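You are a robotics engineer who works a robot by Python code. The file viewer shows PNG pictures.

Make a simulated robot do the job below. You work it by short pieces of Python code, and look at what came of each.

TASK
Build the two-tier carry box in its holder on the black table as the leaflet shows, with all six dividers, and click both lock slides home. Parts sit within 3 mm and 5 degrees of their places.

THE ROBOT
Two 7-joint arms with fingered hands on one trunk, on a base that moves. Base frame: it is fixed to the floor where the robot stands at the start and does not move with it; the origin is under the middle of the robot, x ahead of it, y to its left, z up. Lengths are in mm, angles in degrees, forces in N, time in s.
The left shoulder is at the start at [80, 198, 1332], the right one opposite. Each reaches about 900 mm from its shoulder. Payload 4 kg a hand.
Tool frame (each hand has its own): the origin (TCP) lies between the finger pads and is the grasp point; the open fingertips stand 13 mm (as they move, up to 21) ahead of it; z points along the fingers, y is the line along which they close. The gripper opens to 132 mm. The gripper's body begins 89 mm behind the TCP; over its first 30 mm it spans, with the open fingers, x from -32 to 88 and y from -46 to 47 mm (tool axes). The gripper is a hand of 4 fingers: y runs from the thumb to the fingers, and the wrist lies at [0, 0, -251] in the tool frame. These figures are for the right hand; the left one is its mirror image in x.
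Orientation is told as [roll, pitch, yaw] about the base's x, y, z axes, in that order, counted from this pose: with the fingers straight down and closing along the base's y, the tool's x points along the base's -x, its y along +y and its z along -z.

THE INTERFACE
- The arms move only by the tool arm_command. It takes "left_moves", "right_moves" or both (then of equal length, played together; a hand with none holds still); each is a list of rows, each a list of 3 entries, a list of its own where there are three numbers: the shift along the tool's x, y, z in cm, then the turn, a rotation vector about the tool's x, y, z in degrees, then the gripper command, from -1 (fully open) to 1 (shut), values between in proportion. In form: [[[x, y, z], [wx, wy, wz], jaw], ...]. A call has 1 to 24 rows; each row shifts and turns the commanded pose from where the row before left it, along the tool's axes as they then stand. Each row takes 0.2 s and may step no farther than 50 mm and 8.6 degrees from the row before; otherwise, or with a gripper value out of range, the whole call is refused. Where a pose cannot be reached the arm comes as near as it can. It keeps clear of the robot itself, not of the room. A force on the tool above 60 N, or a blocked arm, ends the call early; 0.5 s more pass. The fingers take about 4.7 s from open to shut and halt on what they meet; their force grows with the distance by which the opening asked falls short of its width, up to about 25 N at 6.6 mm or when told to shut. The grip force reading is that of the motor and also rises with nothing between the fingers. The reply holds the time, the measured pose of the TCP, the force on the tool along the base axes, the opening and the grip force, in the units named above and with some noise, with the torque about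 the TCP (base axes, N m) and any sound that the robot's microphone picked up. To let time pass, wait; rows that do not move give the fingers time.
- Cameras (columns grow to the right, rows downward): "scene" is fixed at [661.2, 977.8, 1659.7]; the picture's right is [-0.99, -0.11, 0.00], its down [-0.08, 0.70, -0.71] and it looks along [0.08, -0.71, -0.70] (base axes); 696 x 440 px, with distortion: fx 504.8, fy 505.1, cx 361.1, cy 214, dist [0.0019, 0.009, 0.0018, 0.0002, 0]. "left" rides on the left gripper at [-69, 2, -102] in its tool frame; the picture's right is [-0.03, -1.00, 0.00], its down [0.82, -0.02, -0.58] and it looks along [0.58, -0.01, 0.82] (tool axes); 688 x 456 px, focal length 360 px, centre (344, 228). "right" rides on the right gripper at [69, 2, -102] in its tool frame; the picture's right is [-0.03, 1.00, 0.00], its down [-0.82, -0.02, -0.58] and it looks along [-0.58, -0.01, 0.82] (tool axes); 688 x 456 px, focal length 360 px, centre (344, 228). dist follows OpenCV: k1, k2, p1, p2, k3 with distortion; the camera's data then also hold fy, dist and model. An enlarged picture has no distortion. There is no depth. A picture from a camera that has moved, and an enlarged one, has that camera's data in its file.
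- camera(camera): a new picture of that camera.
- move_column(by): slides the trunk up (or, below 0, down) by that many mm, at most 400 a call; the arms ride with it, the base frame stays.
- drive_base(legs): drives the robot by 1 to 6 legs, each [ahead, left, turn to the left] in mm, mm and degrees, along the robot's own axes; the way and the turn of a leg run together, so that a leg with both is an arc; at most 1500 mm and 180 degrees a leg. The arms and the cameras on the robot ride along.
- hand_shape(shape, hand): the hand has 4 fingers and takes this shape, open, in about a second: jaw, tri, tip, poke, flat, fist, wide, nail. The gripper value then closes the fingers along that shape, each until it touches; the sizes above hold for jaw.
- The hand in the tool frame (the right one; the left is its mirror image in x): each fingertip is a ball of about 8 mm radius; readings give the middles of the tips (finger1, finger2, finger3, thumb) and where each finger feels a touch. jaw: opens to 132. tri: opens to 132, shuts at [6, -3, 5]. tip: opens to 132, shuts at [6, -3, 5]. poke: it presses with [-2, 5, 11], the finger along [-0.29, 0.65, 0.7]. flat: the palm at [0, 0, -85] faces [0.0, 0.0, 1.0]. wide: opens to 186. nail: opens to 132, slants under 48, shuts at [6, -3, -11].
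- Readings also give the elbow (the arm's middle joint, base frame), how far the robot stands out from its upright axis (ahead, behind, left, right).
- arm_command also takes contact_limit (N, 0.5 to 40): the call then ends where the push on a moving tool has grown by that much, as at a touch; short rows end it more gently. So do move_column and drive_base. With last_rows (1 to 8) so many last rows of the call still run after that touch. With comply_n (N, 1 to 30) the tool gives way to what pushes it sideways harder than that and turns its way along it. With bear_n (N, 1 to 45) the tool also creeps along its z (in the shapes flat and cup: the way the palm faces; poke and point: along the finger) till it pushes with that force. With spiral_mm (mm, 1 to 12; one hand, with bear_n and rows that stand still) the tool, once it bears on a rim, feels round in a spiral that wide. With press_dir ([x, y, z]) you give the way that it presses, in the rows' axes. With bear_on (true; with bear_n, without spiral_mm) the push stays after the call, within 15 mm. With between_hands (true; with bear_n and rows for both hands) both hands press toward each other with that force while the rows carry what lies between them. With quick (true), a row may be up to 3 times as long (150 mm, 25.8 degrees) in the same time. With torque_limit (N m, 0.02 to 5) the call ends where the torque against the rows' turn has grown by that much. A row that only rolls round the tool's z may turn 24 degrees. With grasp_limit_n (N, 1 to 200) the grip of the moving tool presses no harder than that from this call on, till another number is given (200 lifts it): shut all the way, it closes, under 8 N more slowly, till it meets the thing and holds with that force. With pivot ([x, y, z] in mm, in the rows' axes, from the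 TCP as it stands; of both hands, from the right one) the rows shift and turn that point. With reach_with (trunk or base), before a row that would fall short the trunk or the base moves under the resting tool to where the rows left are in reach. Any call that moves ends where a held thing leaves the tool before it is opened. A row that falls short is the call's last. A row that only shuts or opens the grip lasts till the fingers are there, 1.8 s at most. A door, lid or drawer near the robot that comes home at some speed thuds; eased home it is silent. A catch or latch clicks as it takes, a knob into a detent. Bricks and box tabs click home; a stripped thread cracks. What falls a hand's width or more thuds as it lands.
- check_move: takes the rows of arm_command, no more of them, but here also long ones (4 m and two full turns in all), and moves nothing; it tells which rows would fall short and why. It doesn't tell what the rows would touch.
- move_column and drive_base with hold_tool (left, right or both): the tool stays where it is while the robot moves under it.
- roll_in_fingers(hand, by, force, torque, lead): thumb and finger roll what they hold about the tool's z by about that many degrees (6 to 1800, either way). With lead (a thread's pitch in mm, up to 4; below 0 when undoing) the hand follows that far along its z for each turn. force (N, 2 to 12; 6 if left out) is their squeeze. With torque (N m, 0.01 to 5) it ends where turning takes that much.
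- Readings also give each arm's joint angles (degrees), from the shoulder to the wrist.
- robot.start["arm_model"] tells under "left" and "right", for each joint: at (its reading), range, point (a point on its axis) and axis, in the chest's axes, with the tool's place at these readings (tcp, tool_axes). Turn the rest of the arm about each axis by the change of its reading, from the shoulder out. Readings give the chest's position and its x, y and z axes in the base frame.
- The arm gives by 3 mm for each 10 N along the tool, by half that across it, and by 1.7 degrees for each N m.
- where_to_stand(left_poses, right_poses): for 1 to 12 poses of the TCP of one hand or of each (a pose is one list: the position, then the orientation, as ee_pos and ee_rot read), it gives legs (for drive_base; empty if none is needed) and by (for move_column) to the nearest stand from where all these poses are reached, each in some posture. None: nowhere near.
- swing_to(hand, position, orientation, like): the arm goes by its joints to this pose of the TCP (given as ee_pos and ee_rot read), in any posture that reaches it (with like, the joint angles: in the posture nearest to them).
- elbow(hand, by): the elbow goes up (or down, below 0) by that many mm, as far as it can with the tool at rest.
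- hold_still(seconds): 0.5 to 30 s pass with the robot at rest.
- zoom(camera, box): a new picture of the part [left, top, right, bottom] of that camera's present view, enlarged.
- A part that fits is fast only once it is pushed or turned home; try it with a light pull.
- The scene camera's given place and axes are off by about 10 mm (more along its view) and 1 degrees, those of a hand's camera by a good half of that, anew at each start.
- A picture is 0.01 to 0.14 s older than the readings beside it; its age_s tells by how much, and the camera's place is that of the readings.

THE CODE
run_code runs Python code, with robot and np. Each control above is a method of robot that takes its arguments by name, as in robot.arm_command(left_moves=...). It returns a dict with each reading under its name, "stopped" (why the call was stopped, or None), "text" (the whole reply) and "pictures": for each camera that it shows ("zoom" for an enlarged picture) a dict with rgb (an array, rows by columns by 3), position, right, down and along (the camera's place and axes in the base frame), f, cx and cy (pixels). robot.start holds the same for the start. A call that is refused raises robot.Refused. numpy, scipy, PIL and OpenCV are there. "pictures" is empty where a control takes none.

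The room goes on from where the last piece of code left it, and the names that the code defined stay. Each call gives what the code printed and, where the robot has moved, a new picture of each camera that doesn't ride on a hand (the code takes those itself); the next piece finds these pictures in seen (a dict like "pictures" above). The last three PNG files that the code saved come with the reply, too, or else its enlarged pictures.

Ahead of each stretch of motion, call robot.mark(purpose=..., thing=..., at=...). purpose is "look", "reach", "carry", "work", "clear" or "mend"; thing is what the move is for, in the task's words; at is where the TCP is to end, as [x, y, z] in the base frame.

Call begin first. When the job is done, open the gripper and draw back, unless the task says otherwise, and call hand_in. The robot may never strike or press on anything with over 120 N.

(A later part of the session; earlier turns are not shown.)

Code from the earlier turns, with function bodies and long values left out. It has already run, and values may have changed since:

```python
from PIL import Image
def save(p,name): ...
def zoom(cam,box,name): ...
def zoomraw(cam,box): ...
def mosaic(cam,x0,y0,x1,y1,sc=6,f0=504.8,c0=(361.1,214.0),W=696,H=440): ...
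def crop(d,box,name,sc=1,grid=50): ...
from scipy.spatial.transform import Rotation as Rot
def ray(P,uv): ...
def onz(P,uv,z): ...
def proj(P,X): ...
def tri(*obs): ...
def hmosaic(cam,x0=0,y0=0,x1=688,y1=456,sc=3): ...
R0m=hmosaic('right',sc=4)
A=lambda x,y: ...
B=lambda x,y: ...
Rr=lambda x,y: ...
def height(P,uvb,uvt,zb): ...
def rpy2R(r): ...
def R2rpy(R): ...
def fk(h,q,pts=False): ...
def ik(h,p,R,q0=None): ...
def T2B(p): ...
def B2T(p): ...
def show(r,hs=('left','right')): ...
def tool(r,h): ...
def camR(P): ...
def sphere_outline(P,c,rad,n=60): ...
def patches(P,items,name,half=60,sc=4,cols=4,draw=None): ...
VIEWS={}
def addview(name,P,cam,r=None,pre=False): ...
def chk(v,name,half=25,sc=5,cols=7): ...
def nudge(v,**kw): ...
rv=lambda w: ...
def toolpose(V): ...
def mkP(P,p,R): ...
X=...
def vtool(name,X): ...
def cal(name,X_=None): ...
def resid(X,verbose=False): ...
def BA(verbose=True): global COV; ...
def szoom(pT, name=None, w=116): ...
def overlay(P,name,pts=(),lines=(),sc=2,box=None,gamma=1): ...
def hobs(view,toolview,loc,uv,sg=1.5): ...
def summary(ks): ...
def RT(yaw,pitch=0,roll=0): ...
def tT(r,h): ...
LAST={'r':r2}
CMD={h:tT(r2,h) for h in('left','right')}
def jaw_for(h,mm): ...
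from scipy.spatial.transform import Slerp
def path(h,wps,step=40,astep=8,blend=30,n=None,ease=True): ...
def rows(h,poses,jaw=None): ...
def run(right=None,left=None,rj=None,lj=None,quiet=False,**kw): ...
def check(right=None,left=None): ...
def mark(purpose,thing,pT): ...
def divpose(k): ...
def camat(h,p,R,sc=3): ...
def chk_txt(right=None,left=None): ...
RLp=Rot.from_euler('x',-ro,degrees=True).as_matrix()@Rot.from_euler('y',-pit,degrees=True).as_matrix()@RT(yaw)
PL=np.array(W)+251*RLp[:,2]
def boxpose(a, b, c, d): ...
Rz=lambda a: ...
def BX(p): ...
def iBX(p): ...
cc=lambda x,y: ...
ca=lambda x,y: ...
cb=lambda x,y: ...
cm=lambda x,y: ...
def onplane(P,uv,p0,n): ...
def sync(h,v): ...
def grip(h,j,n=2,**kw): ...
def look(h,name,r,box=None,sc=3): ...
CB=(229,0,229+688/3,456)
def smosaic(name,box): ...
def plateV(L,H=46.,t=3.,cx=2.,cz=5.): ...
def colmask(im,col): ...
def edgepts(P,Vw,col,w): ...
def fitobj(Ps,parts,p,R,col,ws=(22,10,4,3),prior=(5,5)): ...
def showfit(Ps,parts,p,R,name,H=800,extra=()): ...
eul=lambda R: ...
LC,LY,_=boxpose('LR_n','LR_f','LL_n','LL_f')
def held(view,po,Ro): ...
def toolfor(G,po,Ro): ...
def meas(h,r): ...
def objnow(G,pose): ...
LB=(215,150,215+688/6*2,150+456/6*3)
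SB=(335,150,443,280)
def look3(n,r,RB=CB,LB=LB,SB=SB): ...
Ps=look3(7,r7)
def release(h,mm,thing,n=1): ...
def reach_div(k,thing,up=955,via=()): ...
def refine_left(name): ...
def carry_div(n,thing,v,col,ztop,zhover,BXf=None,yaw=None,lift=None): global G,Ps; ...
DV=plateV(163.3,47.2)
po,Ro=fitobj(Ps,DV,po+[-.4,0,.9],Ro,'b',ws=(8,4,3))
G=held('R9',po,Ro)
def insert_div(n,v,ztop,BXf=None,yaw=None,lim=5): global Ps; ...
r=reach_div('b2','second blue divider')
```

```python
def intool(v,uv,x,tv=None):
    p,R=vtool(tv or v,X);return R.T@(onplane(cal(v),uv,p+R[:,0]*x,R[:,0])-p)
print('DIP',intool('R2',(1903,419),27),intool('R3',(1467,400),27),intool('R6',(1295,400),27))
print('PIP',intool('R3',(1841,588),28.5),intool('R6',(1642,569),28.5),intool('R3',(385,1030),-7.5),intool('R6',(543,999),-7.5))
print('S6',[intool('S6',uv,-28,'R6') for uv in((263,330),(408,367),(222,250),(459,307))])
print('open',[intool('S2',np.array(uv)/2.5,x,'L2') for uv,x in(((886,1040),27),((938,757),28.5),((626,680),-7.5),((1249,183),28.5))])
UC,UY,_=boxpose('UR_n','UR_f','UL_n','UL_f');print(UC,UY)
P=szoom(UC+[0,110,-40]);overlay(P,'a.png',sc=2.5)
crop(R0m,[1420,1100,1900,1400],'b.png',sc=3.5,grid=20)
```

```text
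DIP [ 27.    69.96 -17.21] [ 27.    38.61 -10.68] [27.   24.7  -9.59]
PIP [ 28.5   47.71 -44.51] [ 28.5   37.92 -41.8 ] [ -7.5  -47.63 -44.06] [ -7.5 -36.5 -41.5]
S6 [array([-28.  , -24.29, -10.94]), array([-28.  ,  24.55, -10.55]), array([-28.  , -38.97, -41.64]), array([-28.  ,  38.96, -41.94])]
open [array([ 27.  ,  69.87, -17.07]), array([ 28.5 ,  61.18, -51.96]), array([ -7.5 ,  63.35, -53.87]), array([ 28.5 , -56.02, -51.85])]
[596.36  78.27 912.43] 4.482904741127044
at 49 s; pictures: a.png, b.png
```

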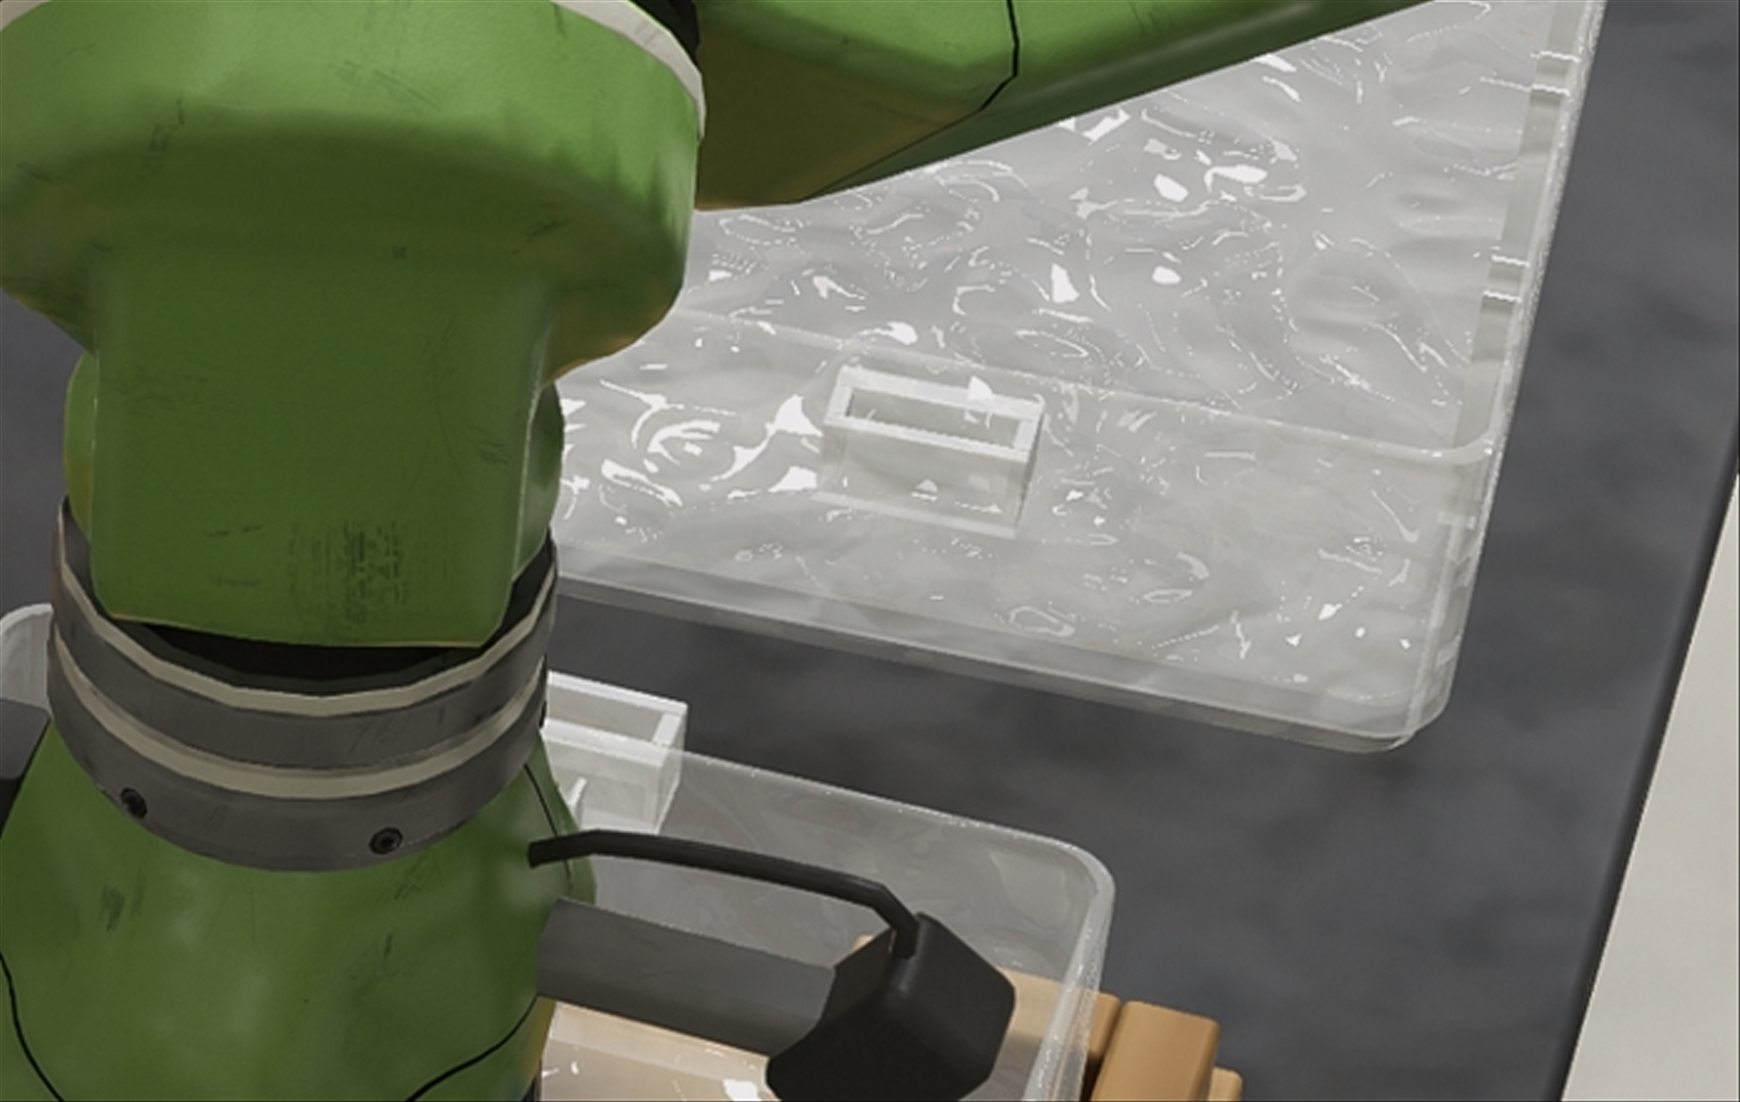

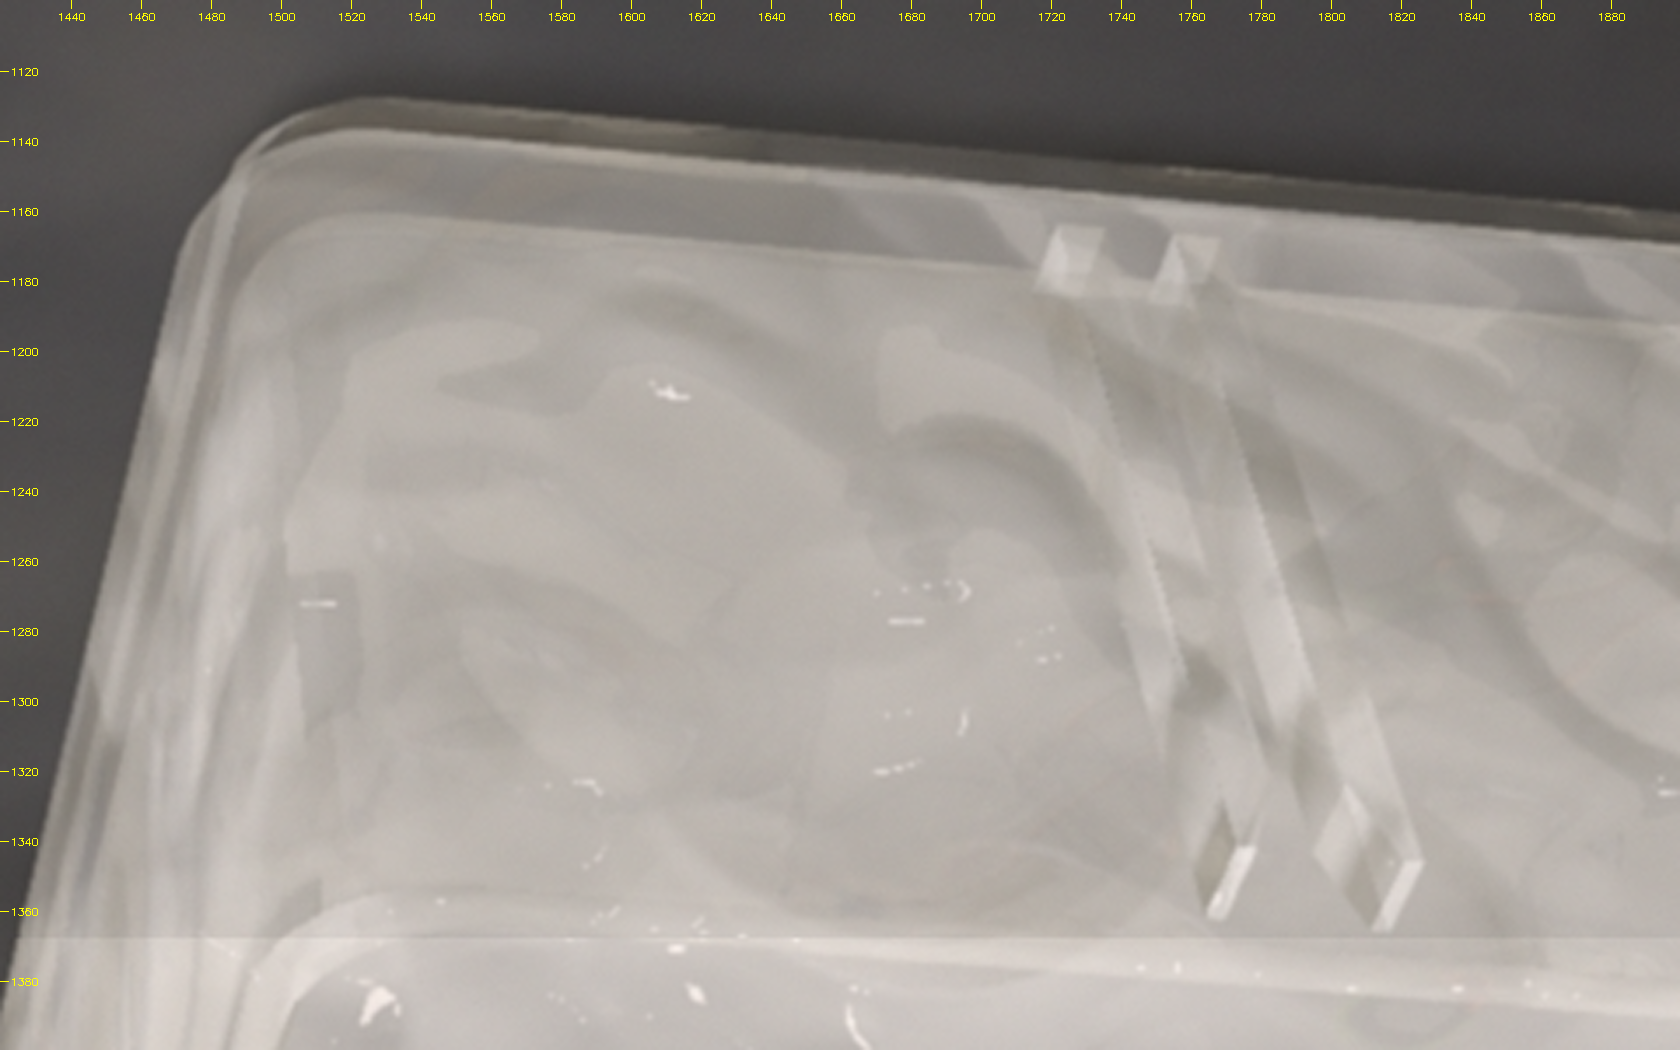

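```python
def UX(p): return np.array(p,float)@Rz(UY).T+[UC[0],UC[1],0]
CMD['left']=meas('left',LAST['r'])
def longchk(h,poses):
    return [l for l in robot.check_move(**{h+'_moves':rows(h,poses)})['text'].split('\n') if 'fingertips' not in l]
for ur in(-46,46):
    ps=[(CMD['right'][0]+[0,0,60],CMD['right'][1]),(UX([ur,-113.6,950]),RT(UY)),(UX([ur,-113.6,906]),RT(UY)),(UX([ur,-113.6,950]),RT(UY)),(UX([ur,-90,990]),RT(UY)),(UX([ur,0,990]),RT(UY)),(BX([ur,-113.6,990]),RT(LY)),(BX([ur,-113.6,965]),RT(LY))]
    print('right',ur,longchk('right',ps))
for ul in(-46,46):
  for y0 in(0,180):
    ps=[(np.array([600,660,1010.]),RT(80+y0/3,pitch=0)),(np.array([660,450,990.]),RT(35+y0*2/3)),(UX([ul,113.6,950]),RT(UY+y0)),(UX([ul,113.6,906]),RT(UY+y0)),(UX([ul,137,990]),RT(UY+y0)),(BX([ul,113.6,990]),RT(LY+y0)),(BX([ul,113.6,965]),RT(LY+y0))]
    print('left',ul,y0,longchk('left',ps))
```

```text
right -46 ["right hand would fall short: row 6, 7, 8 (row 6: the arm would meet the robot's body; short by 75.0 mm and 0.0 degrees; another posture of the arm reaches the last pose; with reach_with the robot looks for a place from which the rows are in reach)"]
right 46 ['every row is in reach']
left -46 0 ['left hand would fall short: row 2, 3, 4, 5, 6, 7 (row 2: the arm would meet the other arm; short by 82.0 mm and 17.0 degrees; another posture of the arm reaches the last pose; with reach_with the robot looks for a place from which the rows are in reach)']
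left -46 180 ['left hand would fall short: row 2, 3, 4, 5, 6, 7 (row 2: the arm would meet the other arm; short by 82.0 mm and 6.0 degrees; another posture of the arm reaches the last pose; with reach_with the robot looks for a place from which the rows are in reach)']
left 46 0 ['left hand would fall short: row 2, 3, 4, 5, 6, 7 (row 2: the arm would meet the other arm; short by 82.0 mm and 17.0 degrees; no clear posture reaches the last pose from here; it does with the base 100.0 mm ahead and 0.0 to the left; it does with the tool turned by [-15.0, 3.0, 0.0] degrees about the base axes; with reach_with the robot looks for a place from which the rows are in reach)']
left 46 180 ['left hand would fall short: row 2, 3, 4, 5, 6, 7 (row 2: the arm would meet the other arm; short by 82.0 mm and 6.0 degrees; no clear posture reaches the last pose from here; it does with the base 100.0 mm ahead and 0.0 to the left; it does with the tool turned by [-13.0, -8.0, 0.0] degrees about the base axes; with reach_with the robot looks for a place from which the rows are in reach)']
at 49 s; pictures: scene
```

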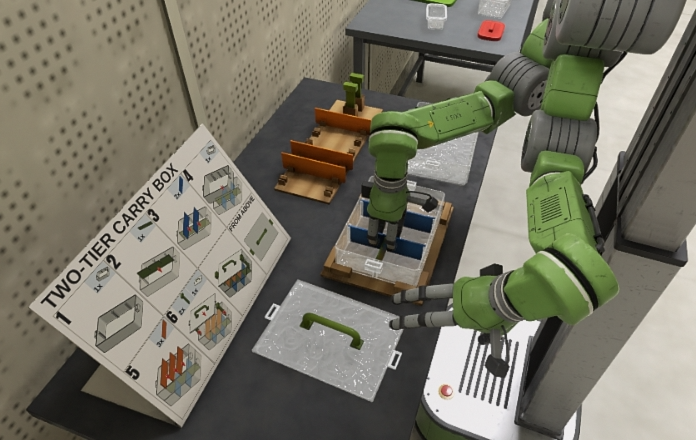

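```python
for ur,ul in((46,-46),(46,46)):
  for y0 in(0,180):
    pr=[(CMD['right'][0]+[0,0,60],CMD['right'][1]),(UX([ur,100,970]),RT(UY)),(UX([ur,-113.6,950]),RT(UY)),(UX([ur,-113.6,906]),RT(UY)),(UX([ur,-113.6,950]),RT(UY)),(UX([ur,-90,990]),RT(UY)),(UX([ur,40,990]),RT(UY)),(BX([ur,-113.6,990]),RT(LY)),(BX([ur,-113.6,965]),RT(LY)),(BX([ur,-113.6,1010]),RT(LY)),(np.array([850,280,1000.]),RT(LY)),(np.array([850,280,930.]),RT(LY))]
    pl=[(np.array([570,660,1000.]),RT(80+y0/3,pitch=0)),(np.array([630,450,975.]),RT(35+y0*2/3)),(UX([ul,113.6,950]),RT(UY+y0)),(UX([ul,113.6,906]),RT(UY+y0)),(UX([ul,113.6,950]),RT(UY+y0)),(UX([ul,137,990]),RT(UY+y0)),(UX([ul,267,990]),RT(UY+y0)),(BX([ul,113.6,990]),RT(LY+y0)),(BX([ul,113.6,965]),RT(LY+y0)),(BX([ul,113.6,1010]),RT(LY+y0)),(np.array([570,660,1010.]),RT(80+y0/3)),(PL,RLp)]
    print(ur,ul,y0,chk_txt(pr,pl))
```

```text
46 -46 0 ["left hand would fall short: row 1, 8, 9, 10, 11, 12 (row 1: the arm would meet the robot's body; short by 23.0 mm and 8.0 degrees; another posture of the arm reaches the last pose; with reach_with the robot looks for a place from which the rows are in reach)"]
46 -46 180 ["left hand would fall short: row 8, 9, 10, 11, 12 (row 8: the arm would meet the robot's body; short by 36.0 mm and 1.0 degrees; another posture of the arm reaches the last pose; with reach_with the robot looks for a place from which the rows are in reach)"]
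46 46 0 ["left hand would fall short: row 1 (row 1: the arm would meet the robot's body; short by 23.0 mm and 8.0 degrees; another posture of the arm reaches the last pose; with reach_with the robot looks for a place from which the rows are in reach)"]
46 46 180 ["left hand would fall short: row 11 (row 11: the arm would meet the robot's body; short by 11.0 mm and 3.0 degrees; another posture of the arm reaches the last pose; with reach_with the robot looks for a place from which the rows are in reach)"]
at 49 s; pictures: scene
```

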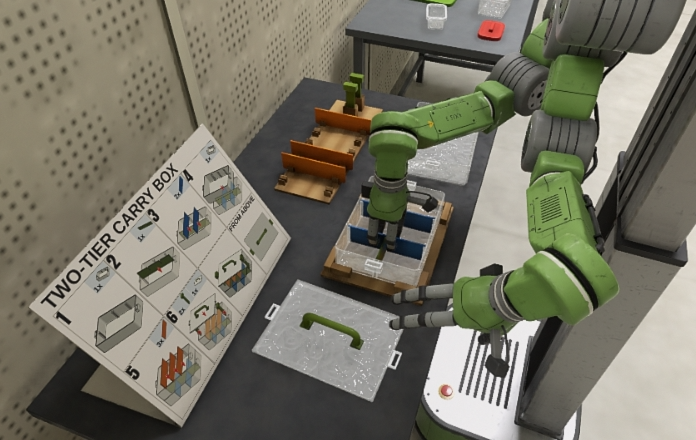

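```python
gr=UX([47,-113.6-.5,903]);gl=UX([47,113.6,903])
def mkpaths():
    p0,Ra=CMD['right']
    pr=path('right',[(p0+[0,0,65],Ra),(np.r_[gr[:2],962],RT(UY+.4)),(np.r_[gr[:2],940],None)],blend=20,n=22)
    sl=Slerp([0,1],Rot.from_matrix([CMD['left'][1],RT(UY)]))
    pl=path('left',[((610,680,1000),sl(.3).as_matrix()),((685,470,990),sl(.72).as_matrix()),(np.r_[gl[:2],968],RT(UY)),(np.r_[gl[:2],940],None)],blend=200,n=22)
    return pr,pl
t=chk_txt(*mkpaths());print(t);assert t==['every row is in reach']
pr,pl=mkpaths();print([round(np.linalg.norm(a[0]-b[0])) for a,b in zip(pr,pl)])
r=release('right',20,'second blue divider');assert r['right_opening']>12
mark('reach','upper tray',gr)
r=run(pr,pl,rj=jaw_for('right',20),lj=jaw_for('left',20))
PR=look('right','R13',r);PLf=look('left','L13',r);sync('right','R13');sync('left','L13')
rim=lambda F,z,a=84.5,b=114.5:F([[a,b,z],[a,0,z],[a,-b,z],[0,-b,z],[-a,-b,z],[-a,0,z],[-a,b,z],[0,b,z],[a,b,z]])
Image.fromarray(np.hstack([overlay(P,None,pts=proj(P,[X[k] for k in('UR_n','UR_f','UL_n','UL_f','LR_n','LR_f')]),lines=[proj(P,UX([[0,s*113.6,916.4],[70,s*113.6,916.4]]))],sc=1,box=(600,0,1500,1200)) for P,s in((PR,-1),(PLf,1))])).save('a.png')
P=smosaic('S13',SB);overlay(P,'b.png',sc=1.5)
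```

```text
['every row is in reach']
[287, 263, 253, 265, 279, 289, 293, 293, 289, 286, 282, 278, 273, 268, 262, 255, 249, 242, 236, 231, 228, 228]
open 19.2 [0.0, -0.1, 1.1] None
right err [ 0.67 -1.2  -1.4 ] [ 0.01 -0.1   0.02]
left err [ 3.1  -3.21 -0.  ] [ 0.01 -0.1   0.22]
t 56.5 stopped None base [332.0, 189.7, -13.4] chest [331.7, 192.3, 1426.9]
right T [652.8  -33.01 938.6 ] rot [0.0, -0.1, -8.4] F [-0.6, 0.1, -0.2] M [-0.01, 0.0, 0.0] open 19.3 gf 0.1 q [18.4, -33.1, 55.8, 82.4, 131.2, 132.5, 18.0]
left T [637.43 191.99 940.  ] rot [0.0, -0.1, -8.6] F [0.7, 1.6, -0.1] M [0.02, 0.02, -0.05] open 19.6 gf 0.1 q [-44.0, -14.3, 48.3, 71.4, 130.5, 133.5, -90.9]
{"left joints allow a turn about the tool's z of": [90.0, -270.0], "right joints allow a turn about the tool's z of": [170.0, -80.0]}
at 56 s; pictures: scene, a.png, b.png
```

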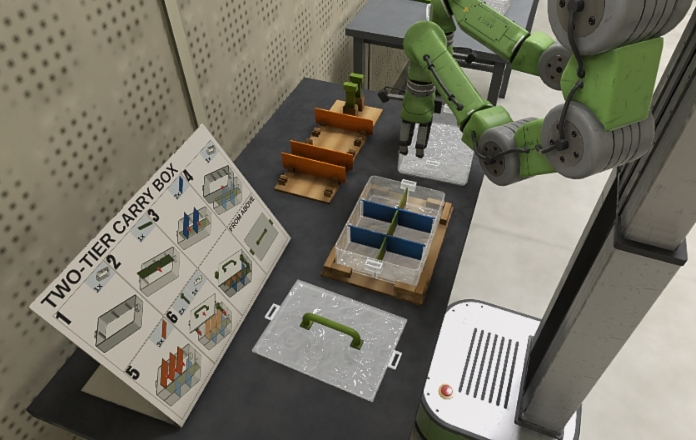

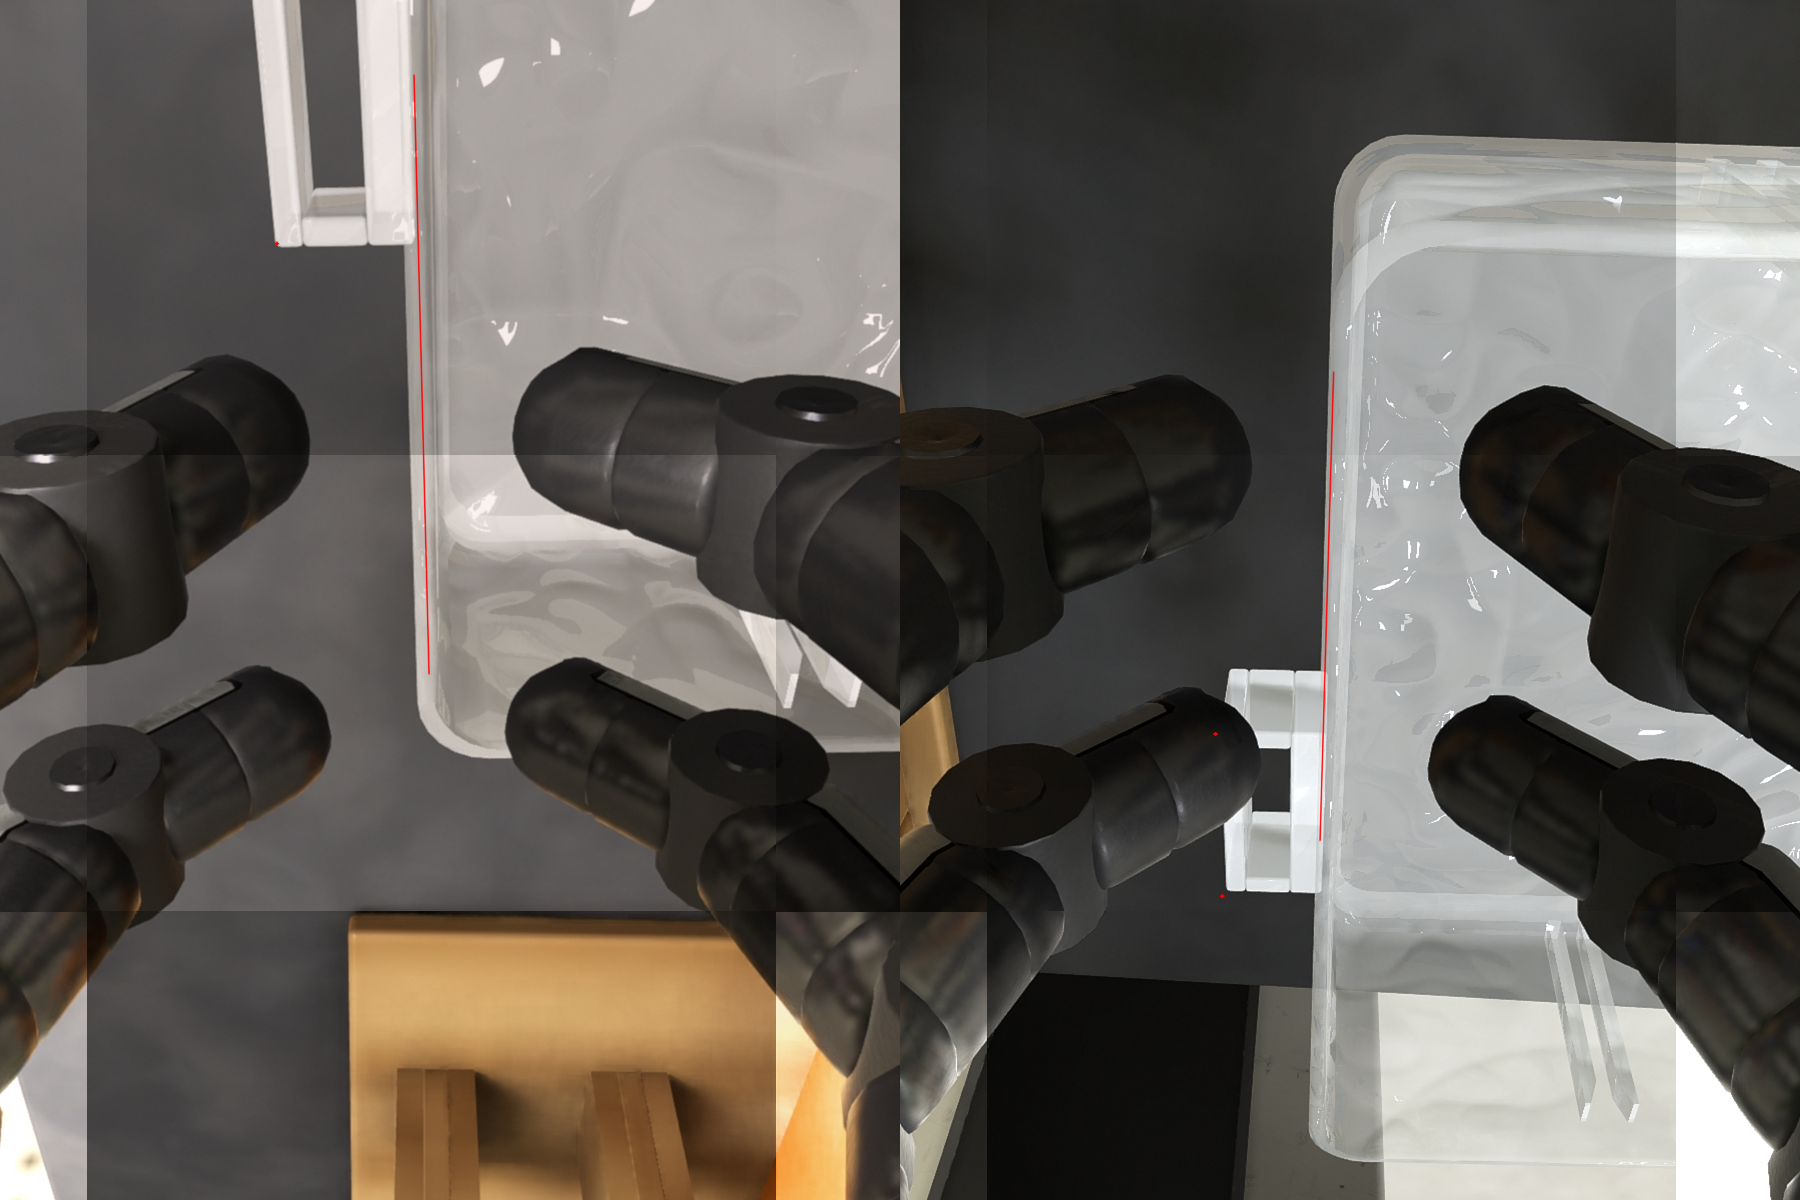

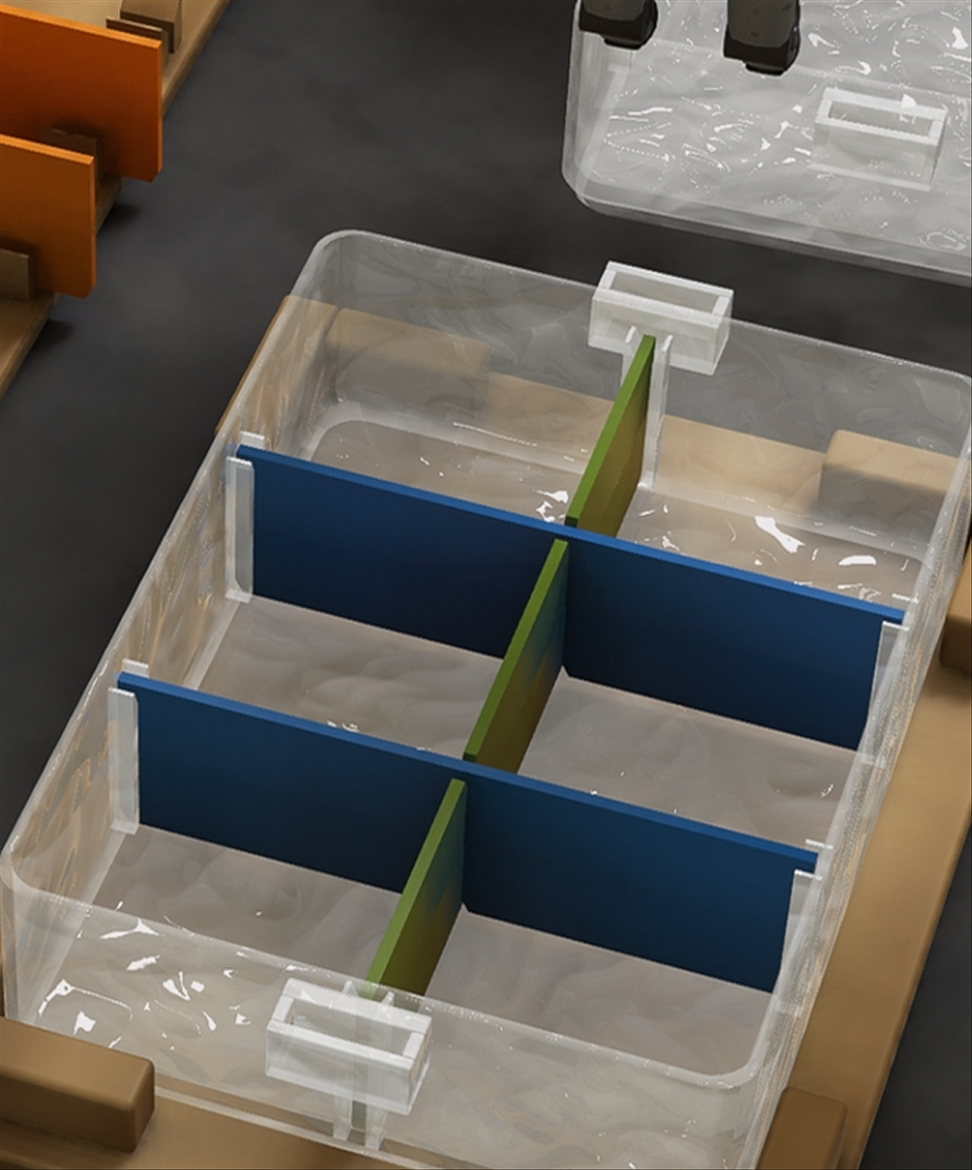

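```python
VIEWS['R13']['obs'].update({'UR_f':(876,247)});VIEWS['L13']['obs'].update({'UL_n':(927.5,891)})
BA(False);summary(('v_R13','v_L13','left','Loff'))
LC,LY,_=boxpose('LR_n','LR_f','LL_n','LL_f');UC,UY,_=boxpose('UR_n','UR_f','UL_n','UL_f');print(LC,LY,UC,UY)
def iUX(p): return (np.array(p,float)-[UC[0],UC[1],0])@Rz(UY)
print('mid L',intool('L13',(1055.5,472),-18),intool('L13',(1044,765),18),'mid R',intool('R13',(1011,437),18),intool('R13',(1018,737),-18))
print('ribs',[iUX(onz(cal('R2'),p,908)) for p in((813,492),(848,489),(1018,472),(1052,469),(1228,451),(1262,448))],[iUX(onz(cal('L13'),p,908)) for p in((1283,1119),(1332,1120))],[iUX(onz(cal('R13'),p,908)) for p in((1387,708),(1452,707))])
sync('right','R13');CMD['left']=vtool('L13',X)
gr=UX([47,-113.6-.3,903]);gl=UX([47,113.6,903])
r=run(path('right',[(np.r_[gr[:2],928],RT(UY+.3)),(gr,None)],n=4),path('left',[(np.r_[gl[:2],928],RT(UY)),(gl,None)],n=4),rj=jaw_for('right',16),lj=jaw_for('left',16))
PR=look('right','R14',r,CB);PLf=look('left','L14',r,CB)
Image.fromarray(np.hstack([overlay(P,None,sc=1) for P in(PR,PLf)])).save('a.png')
```

```text
v_R13 [-0.17 -0.09 -0.03 -0.    0.   -0.  ] [0.3  0.3  0.39 0.06 0.06 0.06]
v_L13 [-0.13  0.21  0.14  0.    0.01 -0.  ] [0.37 0.34 0.37 0.06 0.06 0.06]
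left [-0.9   0.25 12.95 -0.14 -0.22 -0.22] [0.3  0.51 0.62 0.09 0.09 0.07]
Loff [-0.07  0.77  0.61 -0.01 -0.08 -0.05] [0.48 0.49 0.49 0.07 0.07 0.08]
[615.34 409.14 913.93] 1.4403755551506947 [596.61  78.09 912.23] 4.507145048836989
mid L [-18.     0.23   4.56] [18.    0.15  4.09] mid R [18.    0.57  5.97] [-18.     0.1    3.38]
ribs [array([ 82.71, -61.  , 908.  ]), array([ 82.85, -51.38, 908.  ]), array([ 82.83,  -4.99, 908.  ]), array([ 82.94,   4.19, 908.  ]), array([ 82.8 ,  51.27, 908.  ]), array([ 82.91,  60.28, 908.  ])] [array([-81.95,  60.83, 908.  ]), array([-81.93,  51.13, 908.  ])] [array([ 82.84, -61.17, 908.  ]), array([ 82.89, -51.63, 908.  ])]
right err [-0.45 -0.31 -0.4 ] [0.1  0.01 0.19]
left err [-1.51  0.34 -0.1 ] [-0.04  0.5  -0.01]
t 57.8 stopped None base [332.0, 189.7, -13.4] chest [331.5, 192.3, 1426.9]
right T [651.97 -32.08 902.6 ] rot [0.1, 0.0, -8.3] F [-0.1, 0.1, -0.2] M [0.01, 0.01, 0.01] open 16.4 gf 0.0 q [18.3, -30.6, 49.0, 81.8, 136.3, 124.7, 23.1]
left T [633.03 195.37 902.9 ] rot [0.0, 0.5, -8.8] F [-0.3, -0.2, -0.8] M [0.04, -0.01, 0.03] open 16.4 gf 0.0 q [-43.8, -12.5, 42.0, 71.0, 136.1, 125.6, -85.9]
{"left joints allow a turn about the tool's z of": [90.0, -260.0], "right joints allow a turn about the tool's z of": [150.0, -140.0]}
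at 58 s; pictures: scene, a.png
```

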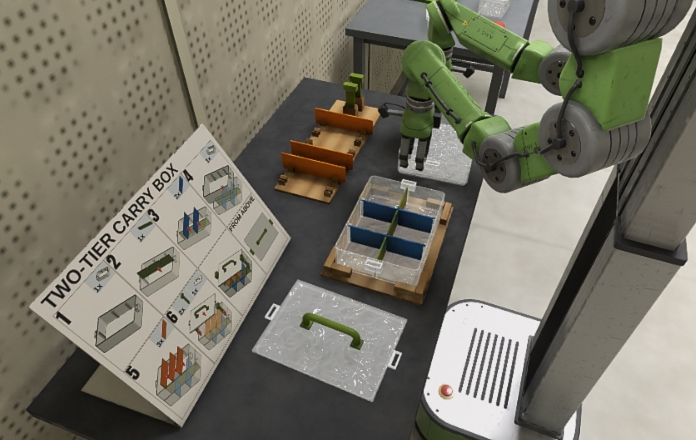

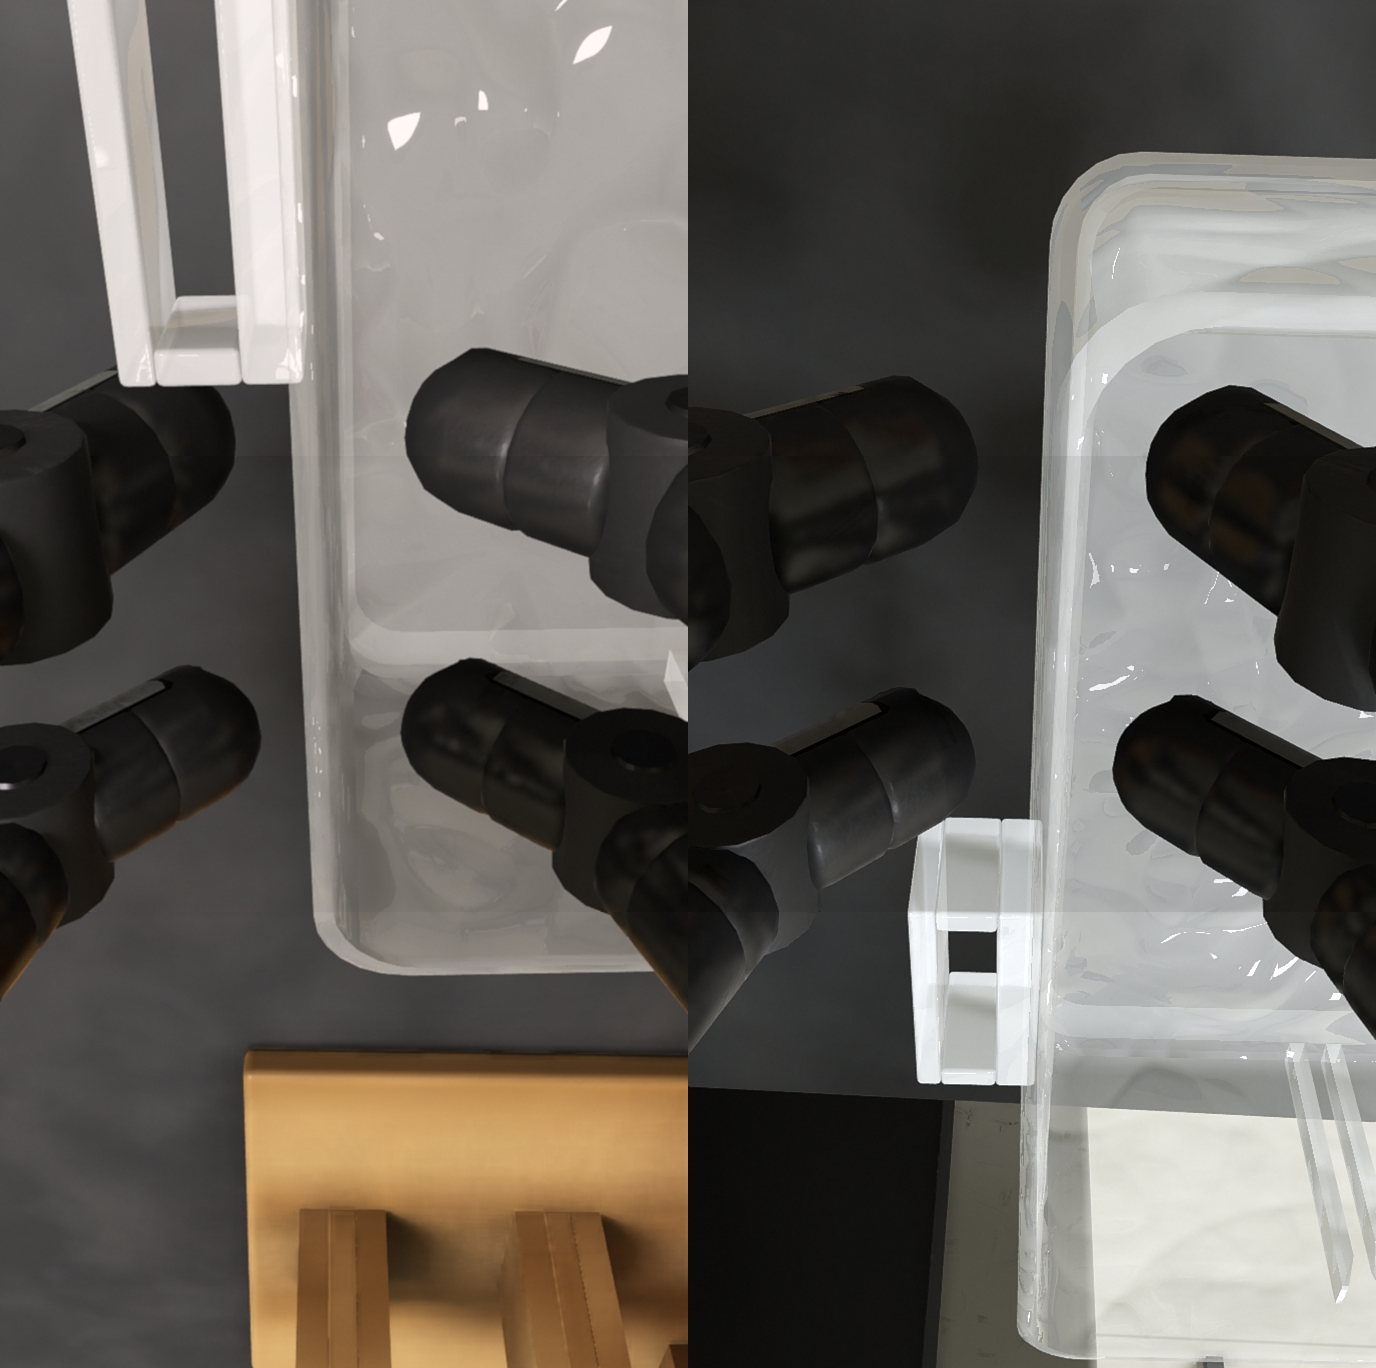

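```python
r=run([CMD['right']],[CMD['left']],rj=1,lj=1)
assert r['left_finger_force']>15 and r['right_finger_force']>15
PR=look('right','R15',r,CB);PLf=look('left','L15',r,CB);CMD['right']=vtool('R15',X);CMD['left']=vtool('L15',X)
i0=[overlay(P,None,sc=.7) for P in(PR,PLf)]
CMD['obj']=(UC.copy(),Rz(UY))
def both(wps,**kw):
    po,Ro=CMD['obj'];ob=path('obj',wps,**kw);out=[]
    for h in('right','left'):
        p,R=CMD[h];out.append([(q+Q@Ro.T@(p-po),Q@Ro.T@R) for q,Q in ob])
    return out[0],out[1],ob[-1]
mark('carry','upper tray',BX([47,-113.6,963]))
pr,pl,e=both([(UC+[0,0,40],None),(UC+[2,12,85],None)],step=17)
t=chk_txt(pr,pl);assert t==['every row is in reach'],t
r=run(pr,pl);CMD['obj']=e
PR=look('right','R16',r,CB);PLf=look('left','L16',r,CB)
Image.fromarray(np.hstack(i0+[overlay(P,None,sc=.7) for P in(PR,PLf)])).save('a.png')
LOOP=np.array([[-16,-128.75,0],[16,-128.75,0],[-16,128.75,0],[16,128.75,0]])
P=szoom(e[0]+[0,100,-20],'S16');overlay(P,'b.png',pts=proj(P,LOOP@e[1].T+e[0]),sc=2)
```

```text
right err [-0.21 -0.46 -0.6 ] [0.1  0.01 0.19]
left err [0.5  0.09 1.  ] [-0.04  0.5  -0.01]
t 59.3 stopped None base [332.0, 189.7, -13.4] chest [331.8, 192.0, 1426.9]
right T [652.21 -32.22 902.4 ] rot [0.1, 0.0, -8.3] F [0.4, 0.1, 0.5] M [-0.01, -0.03, 0.05] open 0.2 gf 25.2 q [18.3, -30.6, 49.0, 81.9, 136.3, 124.6, 23.0]
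left T [635.04 195.13 904.  ] rot [0.0, 0.5, -8.8] F [0.1, 0.3, -0.1] M [-0.01, -0.01, -0.02] open 0.0 gf 25.2 q [-43.8, -12.5, 42.0, 71.0, 136.0, 125.5, -85.9]
{'left_mean force': [-0.11, 0.16, 0.29], 'left_touch': [[-18.1, 1.9, 3.7], [18.0, 2.2, 4.6], [17.2, -0.5, 3.9], [-18.0, -1.4, 3.9]], 'right_mean force': [0.0, -0.21, 0.54], 'right_touch': [[18.1, 2.0, 3.9], [-17.6, 2.3, 5.3], [-17.4, -0.5, 4.3], [19.2, -0.5, 4.1]], "left joints allow a turn about the tool's z of": [90.0, -260.0], "right joints allow a turn about the tool's z of": [150.0, -140.0]}
right err [-0.6  -0.82 -0.06] [-0.01  0.    0.  ]
left err [-0.67 -2.86 -0.36] [ 0.01 -0.22  0.05]
t 61.2 stopped None base [332.0, 189.7, -13.4] chest [331.6, 192.2, 1426.9]
right T [653.52 -20.4  987.  ] rot [0.0, 0.0, -8.3] F [0.5, -0.2, -0.7] M [-0.03, -0.01, 0.07] open 0.2 gf 25.3 q [16.2, -37.0, 65.4, 82.7, 122.9, 144.0, 11.8]
left T [635.56 204.7  989.  ] rot [0.0, 0.2, -8.8] F [1.1, 0.3, -0.5] M [0.0, -0.03, 0.01] open 0.1 gf 24.9 q [-42.4, -19.3, 59.2, 71.3, 122.7, 144.7, -100.6]
{'left_touch': [[-17.8, 1.8, 4.2], [18.5, 2.2, 3.5], [18.1, -1.6, 4.2], [-17.8, 0.2, 3.4]], 'right_touch': [[18.1, 2.4, 4.2], [-16.7, 2.1, 4.8], [-17.9, -1.1, 3.6], [17.9, -1.1, 4.1]], "left joints allow a turn about the tool's z of": [80.0, -290.0], "right joints allow a turn about the tool's z of": [170.0, -10.0]}
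at 61 s; pictures: scene, a.png, b.png
```

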